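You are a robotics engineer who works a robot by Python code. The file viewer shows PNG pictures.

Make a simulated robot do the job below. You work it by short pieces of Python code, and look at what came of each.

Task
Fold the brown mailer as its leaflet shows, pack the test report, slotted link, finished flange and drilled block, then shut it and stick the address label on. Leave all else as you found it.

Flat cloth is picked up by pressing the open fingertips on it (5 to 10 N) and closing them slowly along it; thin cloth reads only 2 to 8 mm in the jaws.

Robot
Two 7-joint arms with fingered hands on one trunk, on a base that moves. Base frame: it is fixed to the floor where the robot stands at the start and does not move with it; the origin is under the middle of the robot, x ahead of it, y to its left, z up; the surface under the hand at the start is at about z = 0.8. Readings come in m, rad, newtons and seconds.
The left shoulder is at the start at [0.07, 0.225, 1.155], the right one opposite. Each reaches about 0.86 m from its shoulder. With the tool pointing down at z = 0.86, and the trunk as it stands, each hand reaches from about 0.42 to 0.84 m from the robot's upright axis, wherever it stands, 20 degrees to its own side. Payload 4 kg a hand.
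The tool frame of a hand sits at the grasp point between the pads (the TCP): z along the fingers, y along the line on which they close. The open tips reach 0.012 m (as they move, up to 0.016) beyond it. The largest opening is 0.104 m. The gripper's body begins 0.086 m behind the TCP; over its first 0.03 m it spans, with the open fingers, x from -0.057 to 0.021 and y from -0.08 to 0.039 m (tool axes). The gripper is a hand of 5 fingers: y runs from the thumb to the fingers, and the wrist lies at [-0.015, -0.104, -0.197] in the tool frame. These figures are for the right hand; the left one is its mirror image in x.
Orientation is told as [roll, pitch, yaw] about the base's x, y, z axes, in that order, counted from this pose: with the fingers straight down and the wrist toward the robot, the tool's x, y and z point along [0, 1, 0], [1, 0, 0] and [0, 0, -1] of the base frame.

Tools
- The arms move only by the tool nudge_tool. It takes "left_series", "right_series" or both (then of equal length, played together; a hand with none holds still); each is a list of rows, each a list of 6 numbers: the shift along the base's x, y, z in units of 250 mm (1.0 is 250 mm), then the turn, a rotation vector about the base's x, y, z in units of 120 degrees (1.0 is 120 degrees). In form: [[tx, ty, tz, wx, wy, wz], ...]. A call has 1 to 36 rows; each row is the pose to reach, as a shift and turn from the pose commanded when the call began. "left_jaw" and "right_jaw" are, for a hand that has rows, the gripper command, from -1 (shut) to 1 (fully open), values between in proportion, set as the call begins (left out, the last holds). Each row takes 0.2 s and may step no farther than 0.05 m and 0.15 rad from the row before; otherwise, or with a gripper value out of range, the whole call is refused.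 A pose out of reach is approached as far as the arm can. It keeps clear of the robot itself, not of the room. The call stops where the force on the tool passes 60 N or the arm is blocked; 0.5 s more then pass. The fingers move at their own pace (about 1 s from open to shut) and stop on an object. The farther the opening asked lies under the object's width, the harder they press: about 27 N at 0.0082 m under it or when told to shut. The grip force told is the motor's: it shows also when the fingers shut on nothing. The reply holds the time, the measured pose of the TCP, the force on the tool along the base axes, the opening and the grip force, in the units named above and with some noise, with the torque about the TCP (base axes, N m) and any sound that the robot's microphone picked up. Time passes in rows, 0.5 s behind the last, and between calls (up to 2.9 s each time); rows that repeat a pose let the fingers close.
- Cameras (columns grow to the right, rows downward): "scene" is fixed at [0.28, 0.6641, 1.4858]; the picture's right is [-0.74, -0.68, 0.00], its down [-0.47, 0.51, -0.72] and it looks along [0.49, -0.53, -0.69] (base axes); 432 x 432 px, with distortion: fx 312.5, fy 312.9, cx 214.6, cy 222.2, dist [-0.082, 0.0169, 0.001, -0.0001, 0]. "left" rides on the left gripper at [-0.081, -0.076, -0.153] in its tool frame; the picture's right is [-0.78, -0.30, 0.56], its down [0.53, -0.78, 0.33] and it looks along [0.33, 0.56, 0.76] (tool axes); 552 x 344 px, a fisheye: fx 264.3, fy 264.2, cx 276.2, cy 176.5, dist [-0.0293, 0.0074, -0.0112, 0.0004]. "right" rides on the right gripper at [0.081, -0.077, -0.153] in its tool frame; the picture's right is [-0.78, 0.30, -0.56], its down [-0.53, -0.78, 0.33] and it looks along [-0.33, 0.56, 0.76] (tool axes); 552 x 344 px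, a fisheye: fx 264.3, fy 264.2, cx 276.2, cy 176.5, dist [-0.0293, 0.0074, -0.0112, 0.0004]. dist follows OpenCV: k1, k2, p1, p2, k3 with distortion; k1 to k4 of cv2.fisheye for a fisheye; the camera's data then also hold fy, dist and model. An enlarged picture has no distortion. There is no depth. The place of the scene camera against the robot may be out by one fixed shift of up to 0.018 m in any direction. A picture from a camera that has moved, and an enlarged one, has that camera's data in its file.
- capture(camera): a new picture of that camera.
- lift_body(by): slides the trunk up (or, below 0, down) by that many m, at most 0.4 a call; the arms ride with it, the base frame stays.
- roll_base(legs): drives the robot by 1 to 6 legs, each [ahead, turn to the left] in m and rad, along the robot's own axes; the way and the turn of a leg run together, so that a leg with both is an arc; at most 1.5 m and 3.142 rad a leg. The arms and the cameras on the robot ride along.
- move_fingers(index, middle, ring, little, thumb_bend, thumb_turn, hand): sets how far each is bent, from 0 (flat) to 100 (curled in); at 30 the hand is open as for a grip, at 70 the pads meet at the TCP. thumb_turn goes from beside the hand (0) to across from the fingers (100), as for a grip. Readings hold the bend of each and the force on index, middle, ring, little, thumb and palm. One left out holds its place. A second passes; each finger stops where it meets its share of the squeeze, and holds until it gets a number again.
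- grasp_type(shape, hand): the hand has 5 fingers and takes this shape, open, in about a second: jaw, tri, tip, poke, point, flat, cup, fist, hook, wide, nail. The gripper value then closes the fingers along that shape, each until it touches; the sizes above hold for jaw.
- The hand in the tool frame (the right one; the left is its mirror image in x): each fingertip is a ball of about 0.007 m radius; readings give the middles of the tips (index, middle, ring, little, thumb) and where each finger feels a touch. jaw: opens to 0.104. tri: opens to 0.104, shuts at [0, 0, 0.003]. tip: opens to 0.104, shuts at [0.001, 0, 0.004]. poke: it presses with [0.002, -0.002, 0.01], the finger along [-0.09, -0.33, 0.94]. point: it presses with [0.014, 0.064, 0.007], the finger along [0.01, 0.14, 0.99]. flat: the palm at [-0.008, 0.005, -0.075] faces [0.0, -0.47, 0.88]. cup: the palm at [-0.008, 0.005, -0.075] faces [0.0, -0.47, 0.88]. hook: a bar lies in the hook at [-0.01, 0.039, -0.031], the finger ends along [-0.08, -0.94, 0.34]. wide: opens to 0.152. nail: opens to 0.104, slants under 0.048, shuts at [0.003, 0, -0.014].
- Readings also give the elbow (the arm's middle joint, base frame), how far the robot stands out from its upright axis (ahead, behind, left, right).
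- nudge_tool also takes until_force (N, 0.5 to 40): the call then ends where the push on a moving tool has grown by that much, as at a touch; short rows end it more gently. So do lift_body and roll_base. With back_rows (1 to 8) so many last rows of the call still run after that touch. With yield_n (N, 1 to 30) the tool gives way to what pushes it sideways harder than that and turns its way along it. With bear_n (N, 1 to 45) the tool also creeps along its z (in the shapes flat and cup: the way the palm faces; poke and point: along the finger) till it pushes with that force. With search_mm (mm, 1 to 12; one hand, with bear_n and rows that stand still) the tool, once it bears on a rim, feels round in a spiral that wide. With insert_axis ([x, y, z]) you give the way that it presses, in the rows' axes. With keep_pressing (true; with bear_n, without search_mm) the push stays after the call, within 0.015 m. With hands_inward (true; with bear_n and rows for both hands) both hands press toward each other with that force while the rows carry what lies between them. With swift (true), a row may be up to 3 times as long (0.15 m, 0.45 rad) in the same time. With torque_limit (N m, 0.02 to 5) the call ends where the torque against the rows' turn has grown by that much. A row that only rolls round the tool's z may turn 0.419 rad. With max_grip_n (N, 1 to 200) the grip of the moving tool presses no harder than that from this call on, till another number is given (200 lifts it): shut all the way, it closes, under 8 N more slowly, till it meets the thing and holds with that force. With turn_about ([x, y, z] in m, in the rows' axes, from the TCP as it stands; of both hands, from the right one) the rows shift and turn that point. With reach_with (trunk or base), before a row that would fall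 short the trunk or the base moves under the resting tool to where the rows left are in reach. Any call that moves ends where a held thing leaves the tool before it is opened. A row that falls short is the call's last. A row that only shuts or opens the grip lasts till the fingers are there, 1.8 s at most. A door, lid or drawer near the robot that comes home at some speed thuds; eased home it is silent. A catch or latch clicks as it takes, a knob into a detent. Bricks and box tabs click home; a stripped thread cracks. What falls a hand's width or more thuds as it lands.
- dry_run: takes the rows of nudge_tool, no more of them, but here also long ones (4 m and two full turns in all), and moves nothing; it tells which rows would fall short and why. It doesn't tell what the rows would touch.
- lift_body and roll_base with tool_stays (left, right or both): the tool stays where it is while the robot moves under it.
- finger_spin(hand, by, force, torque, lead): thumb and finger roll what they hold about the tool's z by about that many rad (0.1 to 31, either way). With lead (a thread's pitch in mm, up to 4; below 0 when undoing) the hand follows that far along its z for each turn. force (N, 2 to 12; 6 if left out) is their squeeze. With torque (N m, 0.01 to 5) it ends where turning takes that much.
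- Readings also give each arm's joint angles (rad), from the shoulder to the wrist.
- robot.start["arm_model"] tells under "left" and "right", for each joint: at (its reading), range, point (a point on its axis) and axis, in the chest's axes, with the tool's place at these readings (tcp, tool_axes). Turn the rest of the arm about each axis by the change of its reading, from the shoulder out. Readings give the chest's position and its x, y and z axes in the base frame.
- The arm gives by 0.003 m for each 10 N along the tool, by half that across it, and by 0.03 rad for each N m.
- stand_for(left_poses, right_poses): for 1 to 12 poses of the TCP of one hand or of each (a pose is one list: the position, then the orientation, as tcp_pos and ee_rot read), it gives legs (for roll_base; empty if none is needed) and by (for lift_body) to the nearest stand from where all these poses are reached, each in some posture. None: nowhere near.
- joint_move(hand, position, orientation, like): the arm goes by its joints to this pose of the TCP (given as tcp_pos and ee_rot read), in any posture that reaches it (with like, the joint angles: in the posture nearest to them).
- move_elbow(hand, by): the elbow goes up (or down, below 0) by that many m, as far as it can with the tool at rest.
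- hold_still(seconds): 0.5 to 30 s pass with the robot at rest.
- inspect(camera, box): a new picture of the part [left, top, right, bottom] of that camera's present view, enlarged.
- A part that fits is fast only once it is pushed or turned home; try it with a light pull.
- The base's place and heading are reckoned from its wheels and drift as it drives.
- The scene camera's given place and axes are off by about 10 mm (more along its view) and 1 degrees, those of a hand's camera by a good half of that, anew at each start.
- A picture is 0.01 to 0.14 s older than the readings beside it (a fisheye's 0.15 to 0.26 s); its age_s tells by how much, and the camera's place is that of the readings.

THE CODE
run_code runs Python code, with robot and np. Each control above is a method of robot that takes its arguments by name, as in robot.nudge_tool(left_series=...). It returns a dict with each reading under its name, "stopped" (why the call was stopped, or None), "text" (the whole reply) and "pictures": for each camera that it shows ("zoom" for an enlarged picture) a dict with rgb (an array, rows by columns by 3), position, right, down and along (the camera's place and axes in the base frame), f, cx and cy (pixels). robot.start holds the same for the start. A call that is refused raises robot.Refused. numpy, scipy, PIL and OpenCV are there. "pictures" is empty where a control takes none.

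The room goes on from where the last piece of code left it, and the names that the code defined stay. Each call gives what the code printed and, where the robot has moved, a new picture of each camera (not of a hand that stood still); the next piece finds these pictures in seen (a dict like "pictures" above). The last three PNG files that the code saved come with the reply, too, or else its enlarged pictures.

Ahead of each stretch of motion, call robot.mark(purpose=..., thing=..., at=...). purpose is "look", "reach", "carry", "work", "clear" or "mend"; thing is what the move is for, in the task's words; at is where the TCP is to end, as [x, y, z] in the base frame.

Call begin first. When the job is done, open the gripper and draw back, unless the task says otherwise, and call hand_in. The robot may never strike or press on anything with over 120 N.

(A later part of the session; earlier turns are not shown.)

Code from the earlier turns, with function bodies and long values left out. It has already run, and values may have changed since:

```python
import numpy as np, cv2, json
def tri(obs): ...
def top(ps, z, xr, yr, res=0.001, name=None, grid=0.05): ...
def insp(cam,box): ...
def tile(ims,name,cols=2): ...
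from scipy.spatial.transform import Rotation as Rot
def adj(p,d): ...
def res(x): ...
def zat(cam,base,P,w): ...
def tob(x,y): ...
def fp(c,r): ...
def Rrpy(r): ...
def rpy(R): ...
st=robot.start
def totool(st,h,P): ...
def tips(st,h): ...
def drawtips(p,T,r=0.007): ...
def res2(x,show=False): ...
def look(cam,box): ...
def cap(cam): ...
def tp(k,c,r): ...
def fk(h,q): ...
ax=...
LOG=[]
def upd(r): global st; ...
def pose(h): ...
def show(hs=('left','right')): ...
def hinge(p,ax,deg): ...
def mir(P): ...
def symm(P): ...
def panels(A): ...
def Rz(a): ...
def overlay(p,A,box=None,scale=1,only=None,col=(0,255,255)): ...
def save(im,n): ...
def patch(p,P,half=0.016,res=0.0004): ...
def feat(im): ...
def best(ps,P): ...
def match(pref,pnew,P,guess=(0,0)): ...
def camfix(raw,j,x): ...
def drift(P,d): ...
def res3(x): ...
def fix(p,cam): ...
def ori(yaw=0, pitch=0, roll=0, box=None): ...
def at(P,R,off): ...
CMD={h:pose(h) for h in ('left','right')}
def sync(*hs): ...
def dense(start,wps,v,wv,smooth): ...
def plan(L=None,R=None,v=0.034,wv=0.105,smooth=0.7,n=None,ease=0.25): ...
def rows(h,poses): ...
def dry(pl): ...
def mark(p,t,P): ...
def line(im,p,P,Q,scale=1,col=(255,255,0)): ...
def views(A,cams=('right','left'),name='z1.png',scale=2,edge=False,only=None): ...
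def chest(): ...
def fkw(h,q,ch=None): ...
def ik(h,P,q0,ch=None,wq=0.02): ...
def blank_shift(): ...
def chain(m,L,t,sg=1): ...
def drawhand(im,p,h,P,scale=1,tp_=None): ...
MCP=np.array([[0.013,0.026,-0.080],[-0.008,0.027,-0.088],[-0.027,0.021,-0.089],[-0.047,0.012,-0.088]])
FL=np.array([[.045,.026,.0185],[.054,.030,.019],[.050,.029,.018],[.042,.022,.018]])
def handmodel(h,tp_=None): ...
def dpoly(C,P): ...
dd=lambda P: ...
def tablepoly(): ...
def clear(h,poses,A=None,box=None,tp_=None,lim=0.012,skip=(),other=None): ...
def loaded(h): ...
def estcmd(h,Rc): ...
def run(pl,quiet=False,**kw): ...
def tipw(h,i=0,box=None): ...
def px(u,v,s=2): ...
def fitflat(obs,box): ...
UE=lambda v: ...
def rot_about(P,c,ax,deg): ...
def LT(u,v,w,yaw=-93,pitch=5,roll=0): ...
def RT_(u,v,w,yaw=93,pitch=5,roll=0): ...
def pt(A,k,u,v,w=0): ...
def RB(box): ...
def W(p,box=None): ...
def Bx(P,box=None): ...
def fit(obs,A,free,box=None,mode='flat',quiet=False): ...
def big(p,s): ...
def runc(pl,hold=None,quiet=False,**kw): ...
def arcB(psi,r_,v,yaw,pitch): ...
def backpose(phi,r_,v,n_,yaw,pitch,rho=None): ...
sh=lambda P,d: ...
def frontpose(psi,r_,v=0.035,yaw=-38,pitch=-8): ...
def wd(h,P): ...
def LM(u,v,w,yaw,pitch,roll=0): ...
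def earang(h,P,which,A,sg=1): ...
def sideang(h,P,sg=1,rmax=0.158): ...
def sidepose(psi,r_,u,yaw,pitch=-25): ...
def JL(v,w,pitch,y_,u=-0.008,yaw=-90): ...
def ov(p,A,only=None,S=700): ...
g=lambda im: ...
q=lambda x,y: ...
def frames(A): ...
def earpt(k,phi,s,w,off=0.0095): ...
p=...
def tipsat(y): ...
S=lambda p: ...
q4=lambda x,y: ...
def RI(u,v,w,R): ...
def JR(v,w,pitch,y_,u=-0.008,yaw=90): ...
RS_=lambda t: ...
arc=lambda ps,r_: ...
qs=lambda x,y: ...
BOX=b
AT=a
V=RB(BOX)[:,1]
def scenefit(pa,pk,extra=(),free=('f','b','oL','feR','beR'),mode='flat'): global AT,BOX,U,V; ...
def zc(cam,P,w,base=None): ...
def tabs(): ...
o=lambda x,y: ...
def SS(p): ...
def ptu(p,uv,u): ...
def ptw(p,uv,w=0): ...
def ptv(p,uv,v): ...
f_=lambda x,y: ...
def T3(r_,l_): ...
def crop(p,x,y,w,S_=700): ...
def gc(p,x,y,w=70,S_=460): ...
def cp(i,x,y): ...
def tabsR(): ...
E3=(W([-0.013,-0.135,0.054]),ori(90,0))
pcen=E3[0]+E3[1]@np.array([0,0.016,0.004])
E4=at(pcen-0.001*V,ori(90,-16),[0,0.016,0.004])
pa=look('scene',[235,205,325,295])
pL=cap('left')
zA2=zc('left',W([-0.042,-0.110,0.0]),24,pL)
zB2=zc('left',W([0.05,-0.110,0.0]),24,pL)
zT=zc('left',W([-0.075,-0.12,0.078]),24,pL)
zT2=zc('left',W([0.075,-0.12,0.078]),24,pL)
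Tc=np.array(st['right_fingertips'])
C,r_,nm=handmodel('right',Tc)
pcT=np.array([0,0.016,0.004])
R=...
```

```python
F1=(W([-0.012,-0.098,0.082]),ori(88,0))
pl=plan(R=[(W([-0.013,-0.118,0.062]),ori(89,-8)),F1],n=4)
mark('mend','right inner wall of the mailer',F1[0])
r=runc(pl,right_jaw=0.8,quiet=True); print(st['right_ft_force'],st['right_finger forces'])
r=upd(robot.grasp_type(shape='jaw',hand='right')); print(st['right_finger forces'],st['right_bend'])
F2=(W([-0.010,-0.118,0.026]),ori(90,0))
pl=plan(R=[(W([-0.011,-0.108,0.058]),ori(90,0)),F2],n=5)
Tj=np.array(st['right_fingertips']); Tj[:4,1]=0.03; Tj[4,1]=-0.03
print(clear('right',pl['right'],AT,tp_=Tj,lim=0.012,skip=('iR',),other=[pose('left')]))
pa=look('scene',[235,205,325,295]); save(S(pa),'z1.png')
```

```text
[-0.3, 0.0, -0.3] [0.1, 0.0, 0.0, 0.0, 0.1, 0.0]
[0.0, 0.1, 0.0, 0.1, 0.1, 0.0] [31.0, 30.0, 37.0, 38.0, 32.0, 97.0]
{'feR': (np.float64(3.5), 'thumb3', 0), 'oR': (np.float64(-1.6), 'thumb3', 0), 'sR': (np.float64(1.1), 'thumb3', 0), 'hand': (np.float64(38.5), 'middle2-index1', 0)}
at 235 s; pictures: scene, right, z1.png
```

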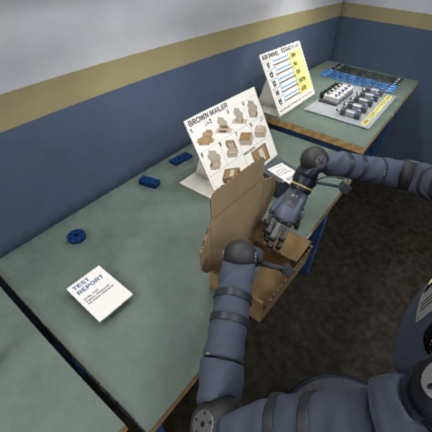

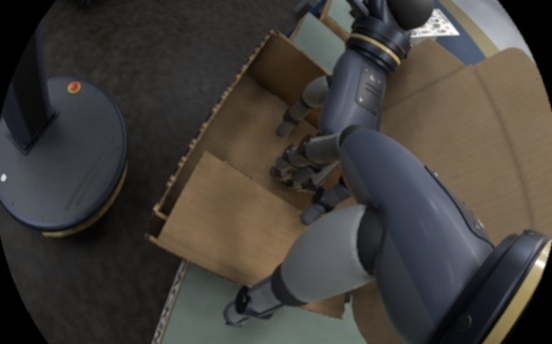

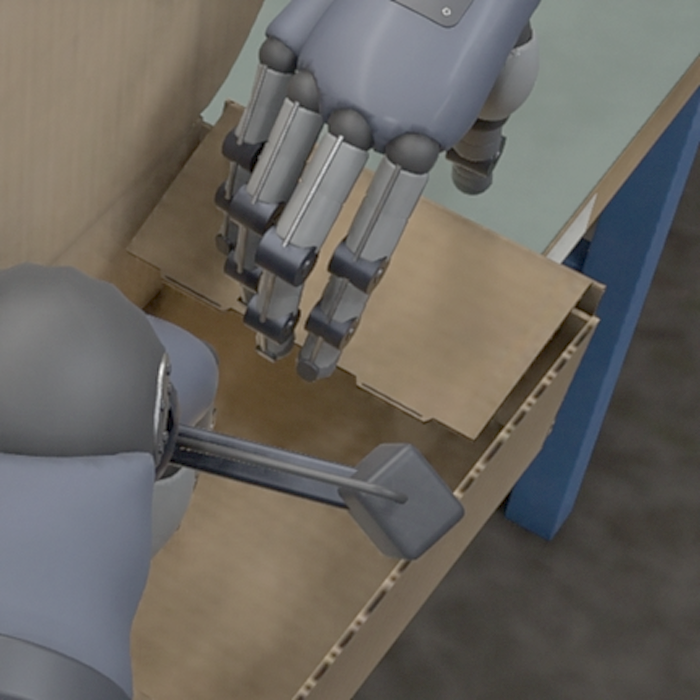

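```python
F2=(W([-0.010,-0.122,0.026]),ori(90,0))
pl=plan(R=[(W([-0.011,-0.112,0.068]),ori(90,0)),(W([-0.010,-0.116,0.045]),ori(90,0)),F2],n=5)
mark('work','right inner wall of the mailer',F2[0])
r=runc(pl,right_jaw=0.05,quiet=True); print(st['right_ft_force'],st['right_finger forces']); print(Bx(tips(st,'right')).round(4)[[1,4]])
F3=(W([-0.010,-0.130,0.025]),ori(90,-3))
r=runc({'right':plan(R=[F3],n=3)['right']+[F3]*7},right_jaw=-1)
print(Bx(tips(st,'right')).round(4),st['right_touch'],st['right_gripper_force'])
pa=look('scene',[235,205,325,295])
tile(tabsR()+[S(pa),SS(zc('right',W([-0.078,-0.121,0.078]),36))],'z1.png',2)
```

```text
[-0.3, 1.5, 0.8] [1.1, 0.0, 0.1, 0.0, 0.0, 0.1]
[[ 0.002  -0.0846  0.0226]
 [-0.0099 -0.1494  0.0245]]
t 238.9 stopped None
left [0.5349, 0.2184, 0.814] [ -0.3  -0.1 -66.5] F [-1.8, 0.7, 17.5] T [0.14, 0.18, 0.04] ff [5.6, 0.5, 0.0, 0.0, 11.8, 0.0] op 0.0422 q [0.796, 0.466, -1.037, 1.798, 1.019, -1.164, -0.148]
right [0.5248, 0.0564, 0.8278] [ 0.1 -2.9 93.7] F [0.4, 0.7, -0.1] T [0.0, -0.03, 0.01] ff [0.0, 0.2, 0.6, 0.3, 0.1, 0.1] op 0.0312 q [0.764, 0.88, -0.911, 1.775, -1.485, 1.22, 2.178]
[[-0.0166 -0.0937  0.024 ]
 [ 0.0007 -0.0943  0.0236]
 [ 0.0175 -0.0954  0.0286]
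 [ 0.0318 -0.0992  0.0394]
 [-0.01   -0.1383  0.0228]] [None, None, [-0.0283, 0.0284, 0.0009], [-0.0434, 0.0252, -0.0108], None] 0.0
at 240 s; pictures: scene, right, z1.png
```

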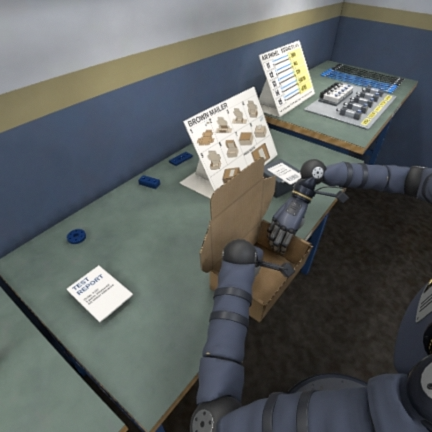

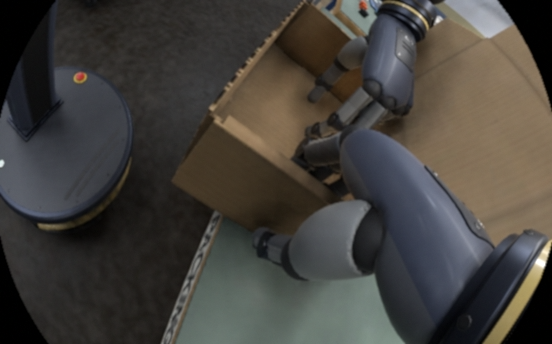

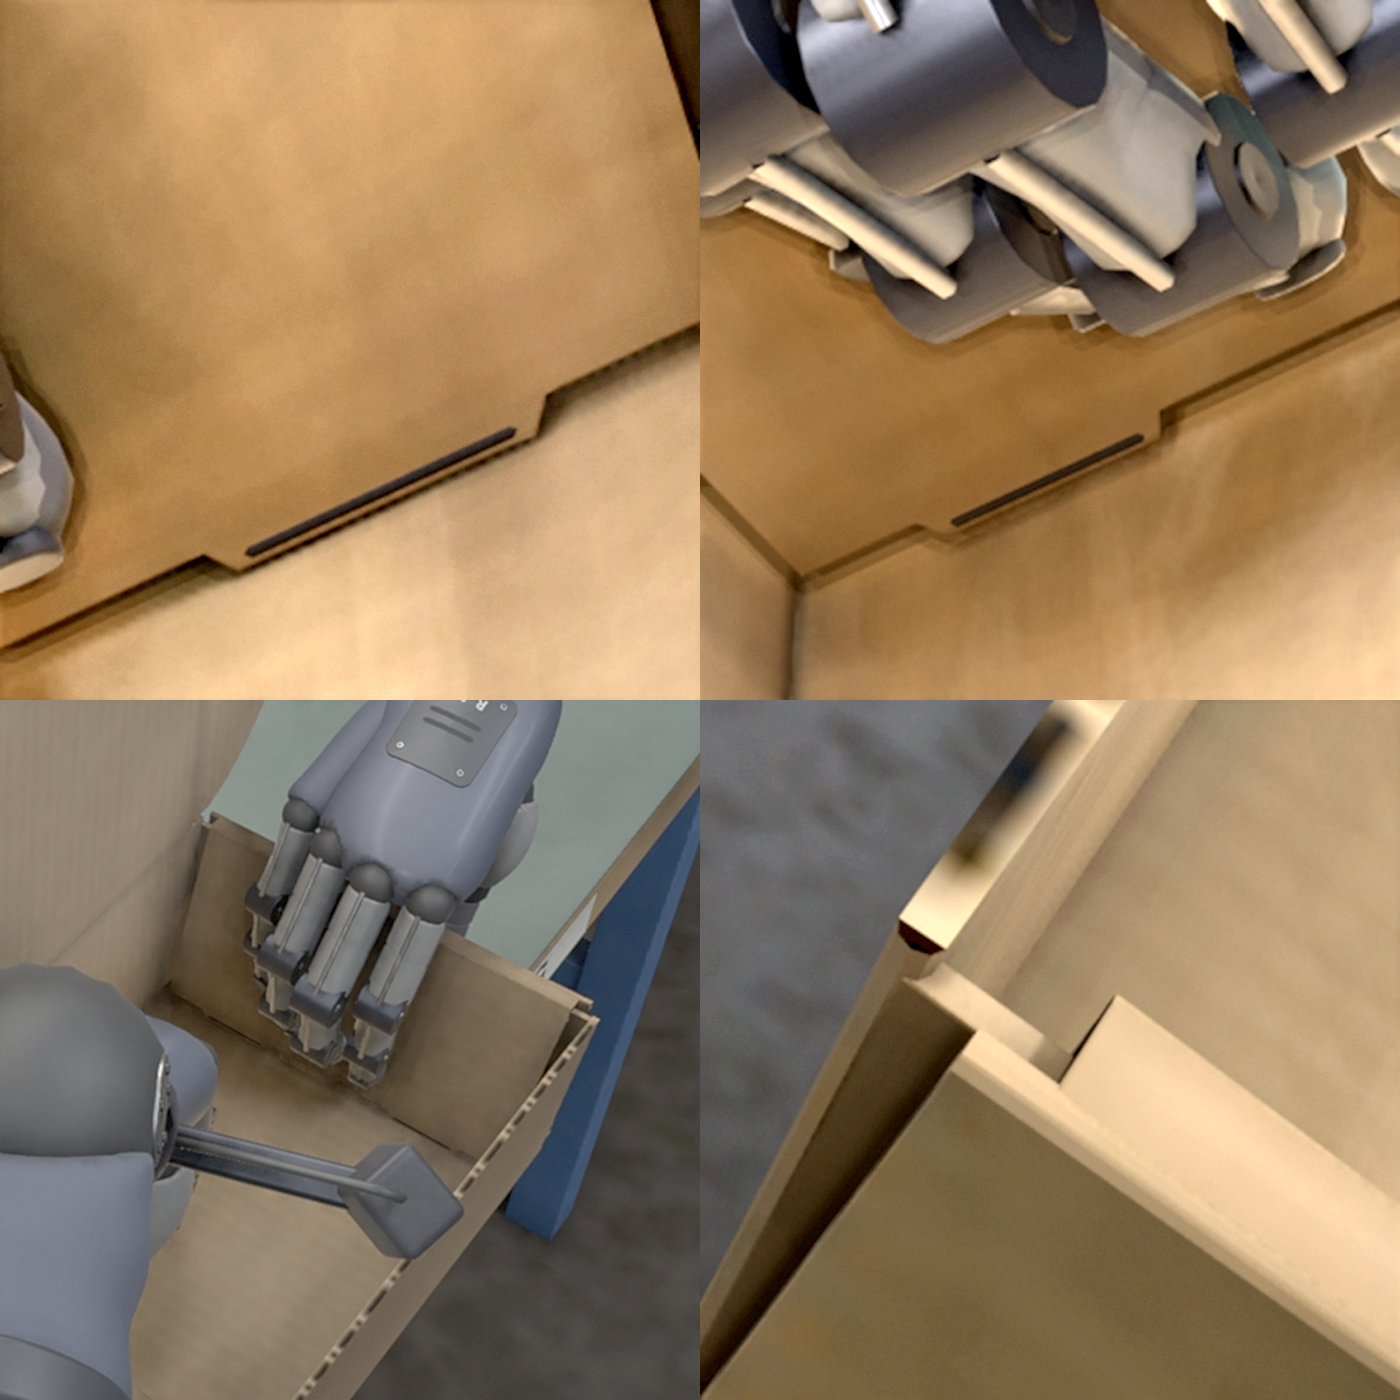

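```python
F4=(W([-0.010,-0.143,0.025]),ori(90,-3))
r=runc({'right':plan(R=[F4],n=4)['right']+[F4]*3})
print(Bx(tips(st,'right')).round(4),st['right_touch'],st['right_gripper_force'])
pa=look('scene',[235,205,325,295])
tile(tabsR()+[S(pa),SS(zc('right',W([-0.078,-0.121,0.078]),36))],'z1.png',2)
```

```text
t 241.3 stopped None
left [0.5351, 0.2179, 0.8139] [ -0.5  -0.3 -66.6] F [0.5, -1.0, 17.9] T [0.13, 0.16, 0.02] ff [5.0, 0.4, 0.0, 0.0, 11.5, 0.1] op 0.0418 q [0.794, 0.464, -1.037, 1.796, 1.019, -1.162, -0.148]
right [0.5274, 0.0442, 0.8267] [ 0.1 -2.8 94.3] F [-1.4, 6.3, -0.1] T [-0.14, 0.01, 0.23] ff [13.2, 6.6, 3.0, 3.6, 19.7, 0.0] op 0.0127 q [0.759, 0.897, -0.902, 1.761, -1.463, 1.23, 2.142]
[[-0.0153 -0.1142  0.0219]
 [ 0.0019 -0.1132  0.0235]
 [ 0.0185 -0.1141  0.0269]
 [ 0.0334 -0.1145  0.0386]
 [-0.0098 -0.1334  0.0251]] [[0.0063, 0.0217, 0.0025], [-0.0111, 0.0228, 0.0029], [-0.0276, 0.0223, 0.0007], [-0.0481, 0.0233, -0.0532], [-0.0007, 0.0128, 0.0]] 27.2
at 241 s; pictures: scene, right, z1.png
```

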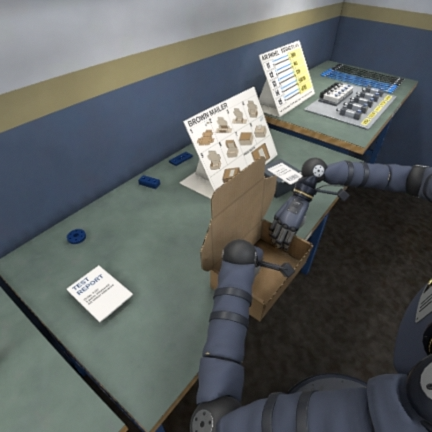

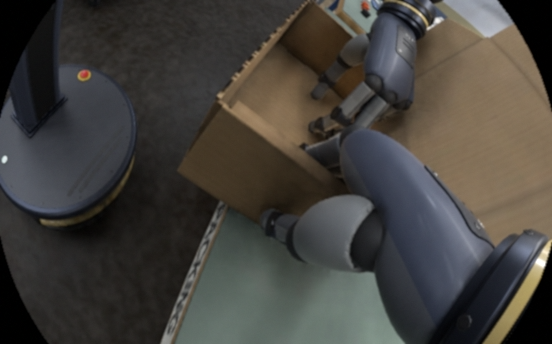

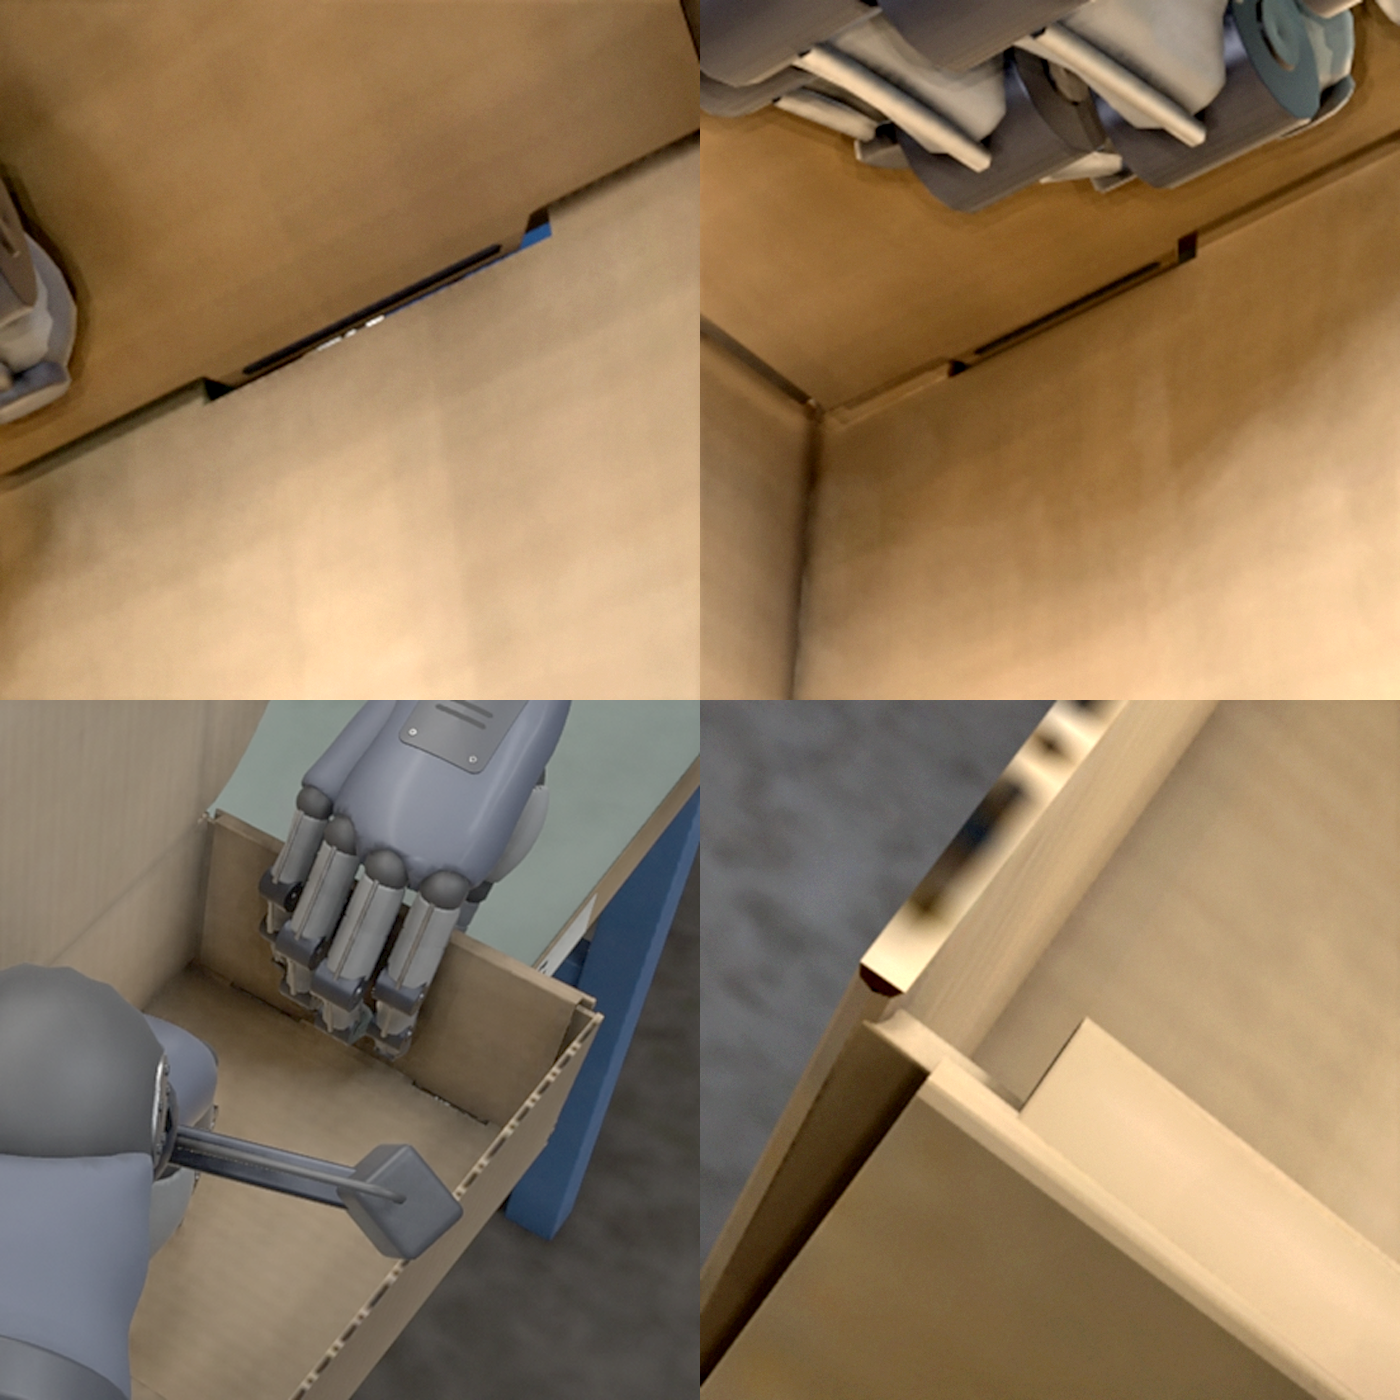

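```python
import inspect
ps=cap('scene'); pl_=cap('left'); pr_=cap('right')
tile([S(ps),S(pl_),S(pr_)],'a.png',2)
tabsR()
show()
print(st['text'])
```

```text
t 241.3 stopped None
left [0.5351, 0.2179, 0.8139] [ -0.5  -0.3 -66.6] F [0.5, -1.0, 17.9] T [0.13, 0.16, 0.02] ff [5.0, 0.4, 0.0, 0.0, 11.5, 0.1] op 0.0418 q [0.794, 0.464, -1.037, 1.796, 1.019, -1.162, -0.148]
right [0.5274, 0.0442, 0.8267] [ 0.1 -2.8 94.3] F [-1.4, 6.3, -0.1] T [-0.14, 0.01, 0.23] ff [13.2, 6.6, 3.0, 3.6, 19.7, 0.0] op 0.0127 q [0.759, 0.897, -0.902, 1.761, -1.463, 1.23, 2.142]
time: 241.3
left_tcp_pos: [0.5351, 0.2179, 0.8139]
left_ee_rot: [-0.008, -0.005, -1.162]
left_ft_force: [0.5, -1.0, 17.9]
left_mean force: [-0.08, -1.05, 16.99]
left_ft_torque: [0.13, 0.16, 0.02]
left_opening: 0.0418
left_gripper_force: 1.2
left_shape: tri
left_bend: [54.0, 55.0, 97.0, 98.0, 53.0, 100.0]
left_finger forces: [5.0, 0.4, 0.0, 0.0, 11.5, 0.1]
left_fingertips: [[-0.0093, 0.028, 0.0039], [0.0094, 0.0269, 0.003], [0.0246, -0.0076, -0.0573], [0.0354, -0.0082, -0.0641], [-0.0008, -0.0257, 0.0025]]
left_touch: [[-0.0111, 0.0295, 0.0109], -, -, -, [-0.0033, -0.0288, 0.0109]]
left_joint angles: [0.794, 0.464, -1.037, 1.796, 1.019, -1.162, -0.148]
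left_elbow: [0.3375, 0.5689, 0.9503]
right_tcp_pos: [0.5274, 0.0442, 0.8267]
right_ee_rot: [0.001, -0.049, 1.646]
right_ft_force: [-1.4, 6.3, -0.1]
right_mean force: [-0.4, 6.46, -0.04]
right_ft_torque: [-0.14, 0.01, 0.23]
right_opening: 0.0127
right_gripper_force: 27.2
right_shape: jaw
right_bend: [55.0, 55.0, 55.0, 56.0, 70.0, 100.0]
right_finger forces: [13.2, 6.6, 3.0, 3.6, 19.7, 0.0]
right_fingertips: [[0.0061, 0.0271, 0.0045], [-0.0111, 0.028, 0.003], [-0.0277, 0.0272, -0.0005], [-0.0426, 0.0272, -0.0122], [0.0007, 0.008, 0.0004]]
right_touch: [[0.0063, 0.0217, 0.0025], [-0.0111, 0.0228, 0.0029], [-0.0276, 0.0223, 0.0007], [-0.0481, 0.0233, -0.0532], [-0.0007, 0.0128, 0.0]]
right_joint angles: [0.759, 0.897, -0.902, 1.761, -1.463, 1.23, 2.142]
right_elbow: [0.3086, -0.2612, 1.0082]
right joints allow a turn about the tool's z of: [0.698, -5.585]
trunk travel left (down, up): [-0.65, 0.29]
robot x, y, heading: [0.0563, 0.2031, 0.047]
stands out: [0.543, 0.27, 0.432, 0.553]
chest position: [0.0565, 0.2038, 1.1541]
chest axes: [[0.999, 0.0436, 0.0014], [-0.0436, 0.999, -0.0008], [-0.0014, 0.0007, 1.0]]
at 241 s; pictures: a.png
```

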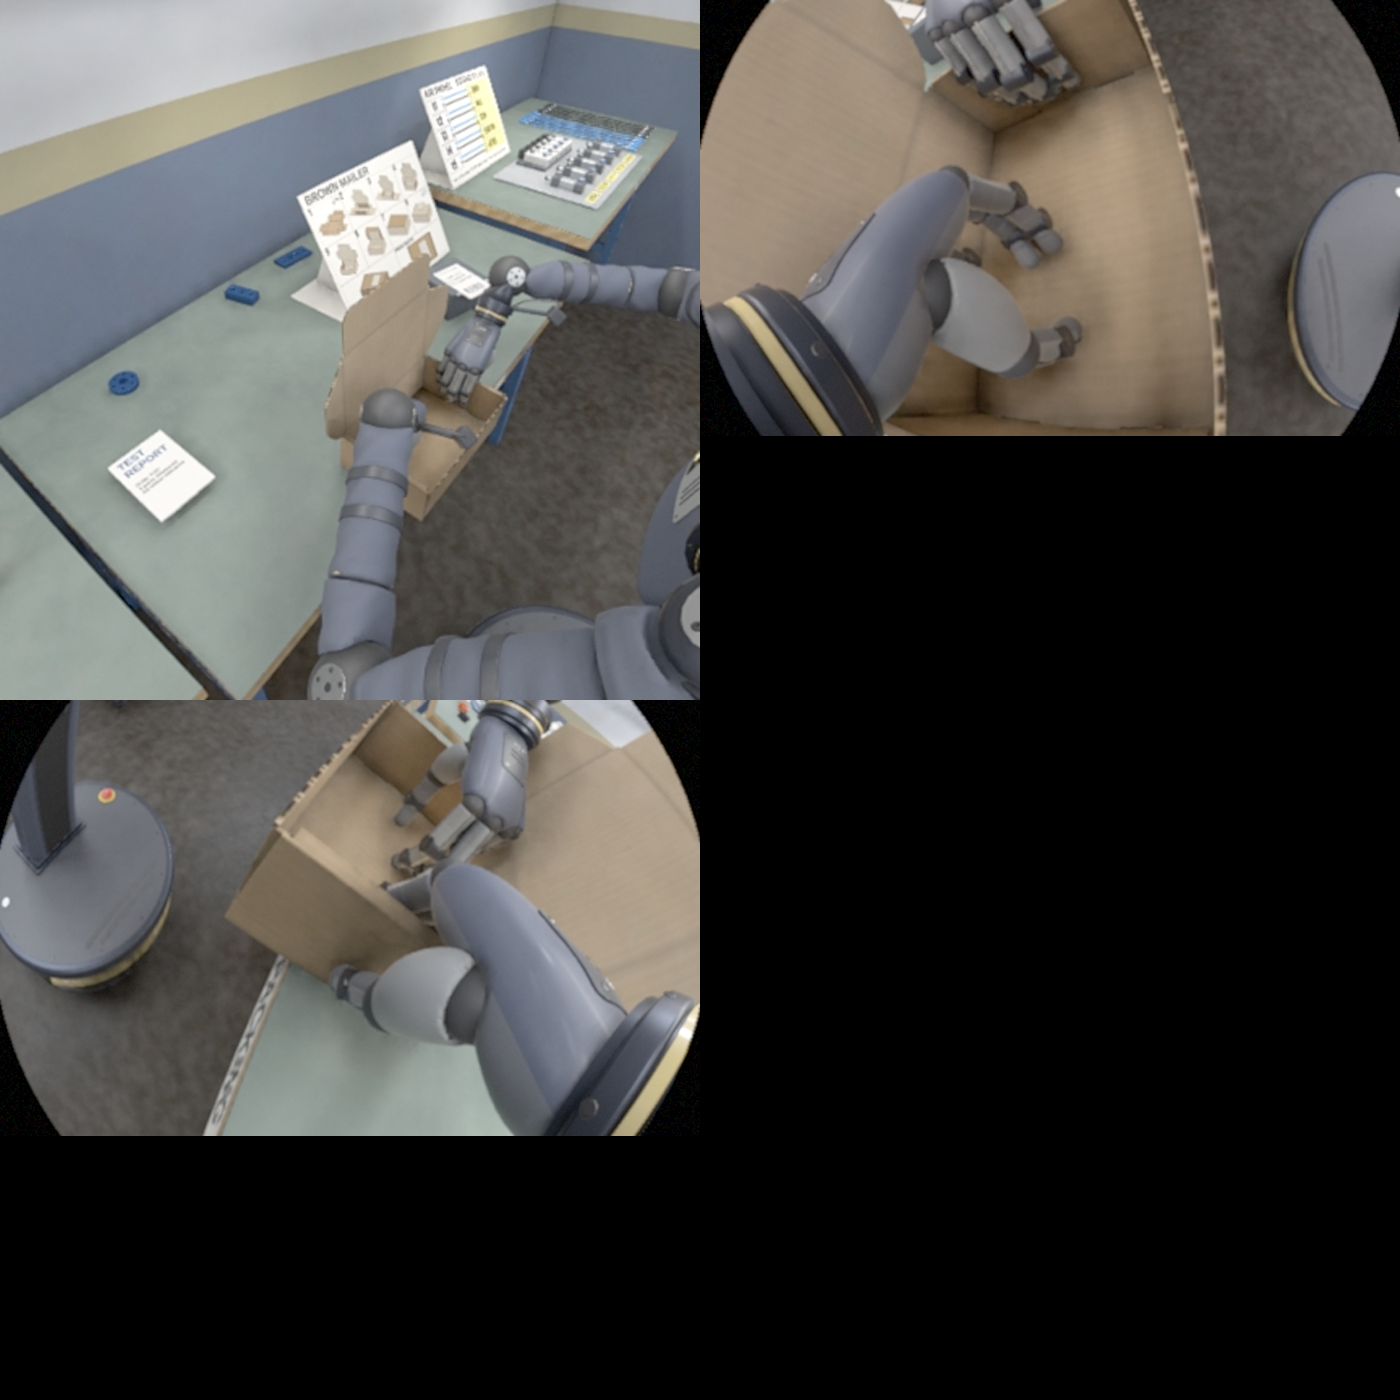

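```python
pL=cap('left'); pR=cap('right')
ims=tabsR()+[SS(zc('right',W([-0.0765,-0.121,0.078]),60,pR)),SS(zc('left',W([-0.0,-0.121,0.04]),200,pL))]
tile(ims,'a.png',2)
print(Bx(tips(st,'right')).round(4))
for l in LOG[-40:]:
    print(l['time'],l['stopped'],[x for x in l['text'].split('\n') if 'heard' in x], Bx(l['left_tcp_pos']).round(3), l['left_shape'],l['left_opening'],l['left_ft_force'], Bx(l['right_tcp_pos']).round(3), l['right_shape'],l['right_opening'],l['right_ft_force'])
```

```text
[[-0.0153 -0.1142  0.0219]
 [ 0.0019 -0.1132  0.0235]
 [ 0.0185 -0.1141  0.0269]
 [ 0.0334 -0.1145  0.0386]
 [-0.0098 -0.1334  0.0251]]
164.7 None [] [-0.016  0.102  0.036] jaw 0.0264 [-0.9, 1.6, 0.2] [ 0.033 -0.128  0.066] tip 0.003 [-0.3, -0.4, 3.3]
166.0 stopped in row 3 (right hand): the held thing left the tool; the commanded pose is now the measured one [] [-0.014  0.1    0.035] jaw 0.0181 [0.4, 1.0, -0.1] [ 0.028 -0.139  0.078] tip 0.0001 [-0.3, 0.0, 0.5]
167.9 None [] [-0.015  0.101  0.036] jaw 0.0168 [-0.6, 0.2, 0.2] [-0.024 -0.215  0.095] tip 0.0001 [-0.5, 0.3, 0.5]
171.0 None [] [-0.024  0.12   0.034] jaw 0.0156 [0.1, 0.3, 0.2] [-0.155 -0.235 -0.021] tip 0.0001 [0.3, 0.0, 0.0]
171.9 None [] [-0.024  0.12   0.034] jaw 0.0156 [1.1, 0.5, -0.2] [-0.157 -0.236 -0.022] jaw 0.0973 [0.2, 0.7, -0.6]
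173.1 None [] [-0.022  0.12   0.032] jaw 0.0152 [-0.1, -0.2, 0.2] [-0.157 -0.236 -0.022] jaw 0.0981 [0.5, -0.1, -0.8]
175.0 None [] [-0.024  0.118  0.037] jaw 0.0374 [0.1, -0.8, -0.3] [-0.157 -0.236 -0.022] jaw 0.0981 [0.7, -0.6, 0.9]
177.0 None [] [-0.016  0.125  0.032] jaw 0.0153 [-0.4, 0.5, -0.3] [-0.157 -0.236 -0.022] jaw 0.0981 [0.2, 0.6, -1.4]
179.0 stopped in row 7 (left hand): the force on the tool changed by as much as was asked; the commanded pose now lies on the row's line, as far along as the tool got [] [-0.014  0.126  0.028] jaw 0.0132 [-0.7, 1.9, 3.3] [-0.157 -0.236 -0.021] jaw 0.0981 [0.3, -0.1, -0.1]
181.9 None [] [-0.015  0.126  0.029] jaw 0.0136 [-0.3, 0.2, 4.0] [ 0.014 -0.149  0.134] jaw 0.0981 [-1.2, 0.1, 0.3]
182.8 None [] [-0.015  0.126  0.029] jaw 0.0137 [1.1, 0.6, 3.6] [ 0.014 -0.149  0.135] tip 0.0989 [0.1, 0.2, 0.0]
184.5 None [] [-0.015  0.126  0.029] jaw 0.0137 [1.0, 0.9, 2.5] [ 0.029 -0.112  0.08 ] tip 0.0891 [0.2, 0.0, 7.1]
185.7 stopped in row 4 (right hand): the held thing left the tool; the commanded pose is now the measured one [] [-0.014  0.118  0.035] jaw 0.0632 [0.5, 0.0, 0.1] [ 0.03  -0.113  0.081] tip 0.0839 [-0.4, 0.8, 9.1]
187.8 None [] [-0.014  0.119  0.114] jaw 0.0644 [0.4, 0.3, 0.7] [ 0.026 -0.112  0.081] tip 0.0804 [-3.4, -2.5, 15.0]
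188.8 None [] [-0.014  0.119  0.114] tri 0.1017 [0.1, -0.1, 0.2] [ 0.026 -0.112  0.081] tip 0.0864 [-3.2, -1.5, 16.3]
190.3 None [] [-0.013  0.123  0.06 ] tri 0.0649 [-0.1, -0.1, 0.4] [ 0.025 -0.112  0.08 ] tip 0.0822 [-4.3, -2.3, 15.4]
192.9 None [] [-0.012  0.123  0.061] tri 0.0422 [-0.2, -1.7, 0.1] [ 0.025 -0.113  0.075] tip 0.0468 [-2.3, -0.4, 9.3]
194.8 stopped in row 4 (right hand): the held thing left the tool; the commanded pose is now the measured one [] [-0.01   0.123  0.061] tri 0.0284 [0.0, 2.1, 0.3] [ 0.02  -0.114  0.074] tip 0.0385 [-0.8, -0.8, 9.1]
196.2 None [] [-0.014  0.123  0.061] tri 0.022 [-1.0, 3.6, -1.0] [ 0.019 -0.114  0.075] tip 0.0376 [-0.7, -2.2, 13.1]
198.7 None [] [-0.015  0.122  0.062] tri 0.0512 [0.5, -1.8, 0.1] [ 0.035 -0.105  0.078] tip 0.0838 [-0.6, -0.9, 11.5]
200.8 stopped in row 4 (right hand): the held thing left the tool; the commanded pose is now the measured one [] [-0.015  0.121  0.055] tri 0.0358 [0.4, -0.7, -0.2] [ 0.041 -0.105  0.081] tip 0.0712 [1.8, 0.6, 10.3]
202.9 None [] [-0.015  0.125  0.054] tri 0.0142 [-1.8, 8.7, 1.7] [ 0.038 -0.105  0.077] tip 0.0647 [-0.4, 0.0, 17.3]
205.3 stopped in row 9 (left hand): the force on the tool changed by as much as was asked; the commanded pose now lies on the row's line, as far along as the tool got [] [-0.013  0.127  0.052] tri 0.0126 [-2.9, 3.2, 3.5] [ 0.039 -0.105  0.078] tip 0.0627 [-0.4, -1.0, 6.3]
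206.2 None [] [-0.013  0.126  0.051] tri 0.0114 [-3.7, 0.6, 5.3] [ 0.04  -0.106  0.077] tip 0.062 [-0.5, -0.7, 4.1]
208.3 None [] [-0.012  0.126  0.051] tri 0.0112 [-4.7, 4.1, 30.4] [ 0.038 -0.106  0.077] tip 0.0665 [1.7, 0.4, 3.3]
210.2 None ['heard: click, click'] [-0.013  0.127  0.053] tri 0.043 [-2.3, 6.0, 14.9] [ 0.039 -0.104  0.077] tip 0.065 [-1.0, 0.0, 4.1]
212.9 None [] [-0.012  0.124  0.051] tri 0.0427 [-1.8, -1.3, 15.4] [-0.014 -0.078  0.072] tip 0.0995 [3.0, 0.8, -1.2]
217.1 None [] [0.01  0.032 0.013] tri 0.0423 [-0.3, 1.7, 23.5] [-0.147 -0.229 -0.023] tip 0.1007 [0.1, -0.3, -0.7]
218.0 None [] [0.01  0.032 0.013] tri 0.0431 [0.0, 2.0, 23.5] [-0.147 -0.229 -0.023] tri 0.1001 [0.4, -0.9, 1.4]
223.5 None [] [0.01  0.031 0.013] tri 0.041 [-0.7, 0.8, 17.3] [-0.017 -0.104  0.076] tri 0.061 [0.4, -0.9, 2.3]
224.6 None [] [0.01  0.032 0.013] tri 0.0417 [-1.3, 0.5, 18.0] [-0.017 -0.108  0.062] tri 0.0452 [-1.1, 1.8, 1.6]
227.1 None [] [0.01  0.032 0.013] tri 0.0417 [0.0, 1.0, 18.0] [-0.015 -0.127  0.057] tri 0.0313 [0.9, -0.2, 2.7]
229.0 None [] [0.01  0.031 0.012] tri 0.0419 [-0.8, 2.5, 18.7] [-0.014 -0.13   0.056] tri 0.015 [-1.0, -7.4, 1.0]
231.1 None [] [0.01  0.031 0.013] tri 0.042 [-1.2, 1.0, 18.7] [-0.015 -0.133  0.056] tri 0.016 [1.9, 0.2, 2.2]
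232.3 None [] [0.01  0.031 0.013] tri 0.042 [-0.5, 0.0, 17.5] [-0.015 -0.136  0.05 ] tri 0.0161 [-0.1, -0.7, 1.1]
233.8 None [] [0.01  0.032 0.013] tri 0.0423 [-0.7, 2.6, 17.6] [-0.014 -0.097  0.081] tri 0.0934 [-0.3, 0.0, -0.3]
234.7 None [] [0.01  0.032 0.013] tri 0.0423 [-0.1, 0.9, 18.1] [-0.014 -0.097  0.082] jaw 0.099 [-0.5, -0.9, 0.5]
236.2 None [] [0.01  0.032 0.012] tri 0.0423 [-0.8, 1.6, 16.9] [-0.009 -0.121  0.026] jaw 0.0522 [-0.3, 1.5, 0.8]
238.9 None [] [0.01  0.032 0.012] tri 0.0422 [-1.8, 0.7, 17.5] [-0.011 -0.129  0.026] jaw 0.0312 [0.4, 0.7, -0.1]
241.3 None [] [0.01  0.031 0.012] tri 0.0418 [0.5, -1.0, 17.9] [-0.009 -0.141  0.025] jaw 0.0127 [-1.4, 6.3, -0.1]
at 241 s; pictures: a.png
```

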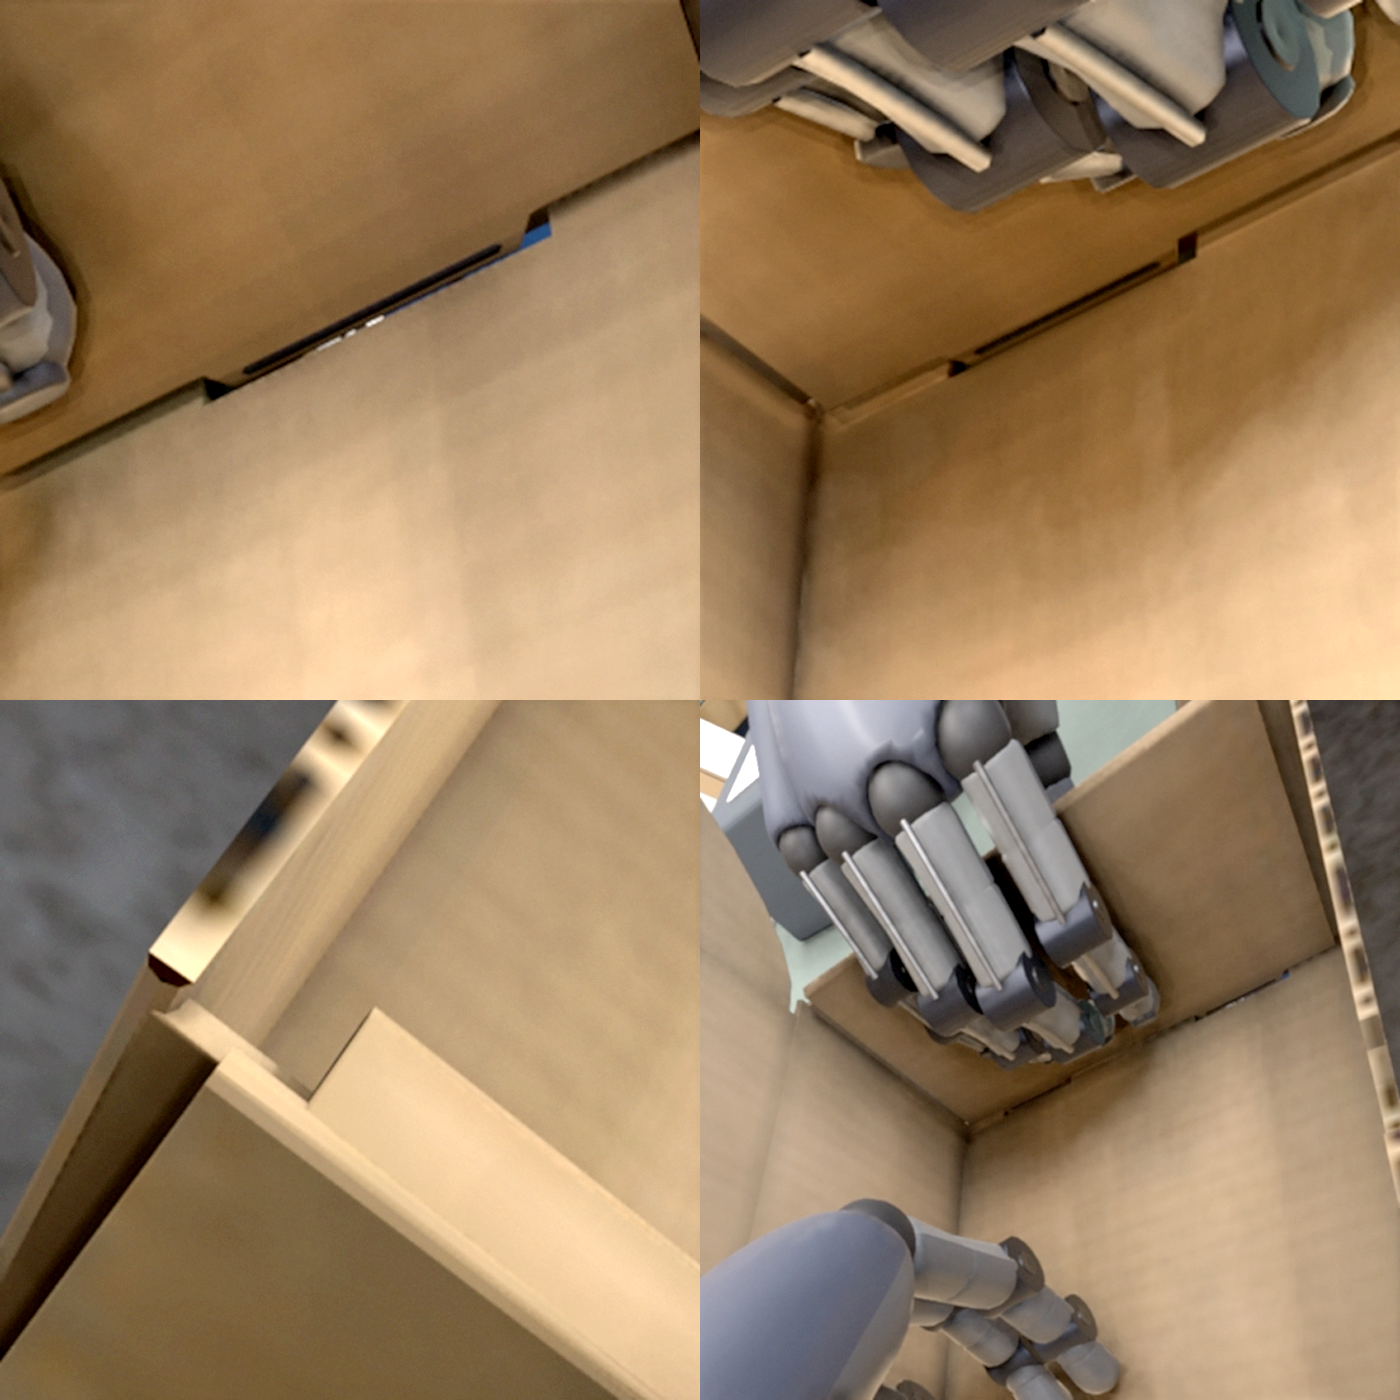

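```python
print(MCP,FL)
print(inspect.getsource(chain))
T=np.array(st['right_fingertips'])
for i in range(4): print(i,np.round(chain(MCP[i],FL[i],T[i]),4).tolist())
print(np.round(chain(np.array([0.002,-.033,-.094]),np.array([.047,.032,.0225]),T[4],-1),4))
# touch history of palm
for l in LOG:
    for h in ('left','right'):
        if l[h+'_finger forces'][5]>0.6: print(l['time'],h,l[h+'_finger forces'],l[h+'_touch'],l[h+'_shape'])
import matplotlib; matplotlib.use('Agg'); import matplotlib.pyplot as plt
fig,ax=plt.subplots(1,2,figsize=(14,8))
C0,r,nm=handmodel('right'); p,R=pose('right'); C=Bx(p+C0@R.T)
for a in ax:
    for c,rr,n in zip(C,r,nm):
        if n not in('cam','wrist'): a.add_patch(plt.Circle((c[1],c[2]),rr,fill=False,color={'i':'r','m':'g','r':'b','l':'m','p':'k','t':'c'}[n[0]],lw=.6))
    a.plot([-.1265,-.1265,-.118,-.118],[0,.079,.083,.002],'y',lw=3); a.plot([-.13,-.05],[0.0012,0.0012],'y'); a.set_aspect(1); a.set_xlim(-.2,-.05); a.set_ylim(-.01,.16); a.grid()
plt.savefig('a.png')
```

```text
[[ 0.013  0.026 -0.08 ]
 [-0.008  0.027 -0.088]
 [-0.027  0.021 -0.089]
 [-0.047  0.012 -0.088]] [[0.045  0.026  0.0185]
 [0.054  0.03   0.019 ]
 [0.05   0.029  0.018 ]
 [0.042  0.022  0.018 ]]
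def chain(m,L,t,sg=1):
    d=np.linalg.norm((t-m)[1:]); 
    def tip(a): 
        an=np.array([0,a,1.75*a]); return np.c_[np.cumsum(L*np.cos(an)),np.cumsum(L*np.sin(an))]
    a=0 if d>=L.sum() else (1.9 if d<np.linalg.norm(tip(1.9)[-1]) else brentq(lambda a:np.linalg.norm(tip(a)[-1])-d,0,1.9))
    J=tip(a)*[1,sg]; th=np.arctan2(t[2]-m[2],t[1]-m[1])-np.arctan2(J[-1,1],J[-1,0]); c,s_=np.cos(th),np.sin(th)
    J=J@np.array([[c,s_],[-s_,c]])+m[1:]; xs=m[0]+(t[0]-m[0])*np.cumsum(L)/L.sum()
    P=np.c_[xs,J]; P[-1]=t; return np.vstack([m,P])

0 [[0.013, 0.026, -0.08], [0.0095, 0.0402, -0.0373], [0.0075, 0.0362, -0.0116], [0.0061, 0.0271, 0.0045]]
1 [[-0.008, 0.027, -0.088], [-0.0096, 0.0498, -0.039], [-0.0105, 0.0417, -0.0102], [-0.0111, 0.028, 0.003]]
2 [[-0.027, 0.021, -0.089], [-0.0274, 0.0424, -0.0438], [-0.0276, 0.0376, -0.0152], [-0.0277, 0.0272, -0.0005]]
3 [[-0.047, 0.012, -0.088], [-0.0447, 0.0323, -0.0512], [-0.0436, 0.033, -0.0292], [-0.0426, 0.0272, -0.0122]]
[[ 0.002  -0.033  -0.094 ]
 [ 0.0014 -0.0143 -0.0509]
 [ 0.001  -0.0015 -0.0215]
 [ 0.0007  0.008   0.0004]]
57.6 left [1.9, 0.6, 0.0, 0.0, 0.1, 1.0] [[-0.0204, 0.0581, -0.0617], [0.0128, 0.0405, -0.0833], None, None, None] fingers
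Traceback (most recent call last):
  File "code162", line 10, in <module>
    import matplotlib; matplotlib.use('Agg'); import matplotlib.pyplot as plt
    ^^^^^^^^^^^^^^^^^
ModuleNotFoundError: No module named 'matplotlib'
at 241 s; pictures: none, as the robot has not moved
```

```python
off=np.array([0,0.0217,0.003])
c0=CMD['right'][0]+CMD['right'][1]@off
print(Bx(c0))
G1=at(c0+[0,0,-0.006]+0.001*V,ori(90,3),off)
G2=at(c0+[0,0,-0.023]+0.001*V,ori(90,4),off)
pl=plan(R=[G1,G2],v=0.003,wv=0.04,ease=0); print(len(pl['right']))
dry(pl)
mark('work','right inner wall of the mailer',G2[0])
r=run(pl,max_grip_n=12,until_force=32); print(st['right_touch'],st['right_bend'],Bx(tips(st,'right')).round(4))
pL=cap('left'); pR=cap('right')
ims=tabsR()+[SS(zc('right',W([-0.0765,-0.121,0.078]),60,pR)),SS(zc('left',W([-0.0,-0.121,0.04]),200,pL))]
tile(ims,'a.png',2)
```

```text
[-0.01       -0.12117273  0.0231398 ]
9
DRY every row is in reach
right fingertips at the last pose, as now bent (base frame): [[0.519, 0.07, 0.801], [0.536, 0.071, 0.802], [0.553, 0.073, 0.805], [0.568, 0.075, 0.817], [0.526, 0.052, 0.806]]
right off by [0.0002 0.0036 0.009 ] 0.016
NOTE ['heard: click, click']
t 243.7 stopped None
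right [0.5267, 0.0475, 0.8152] [-0.3  3.2 94.1] F [-1.7, 2.3, 14.9] T [0.31, 0.08, 0.05] ff [11.1, 2.4, 0.9, 0.2, 6.5, 0.0] op 0.012 q [0.796, 0.864, -0.956, 1.775, -1.581, 1.255, 2.225]
[[0.0081, 0.0234, 0.0082], [-0.0108, 0.0201, 0.003], [-0.0277, 0.0201, 0.0], None, [-0.0015, 0.0101, 0.0008]] [56.0, 56.0, 56.0, 58.0, 32.0, 100.0] [[-0.0155 -0.1136  0.0088]
 [ 0.0015 -0.1131  0.0096]
 [ 0.0177 -0.1128  0.0117]
 [ 0.0319 -0.1121  0.0247]
 [-0.0082 -0.1328  0.0117]]
at 244 s; pictures: scene, right, a.png
```

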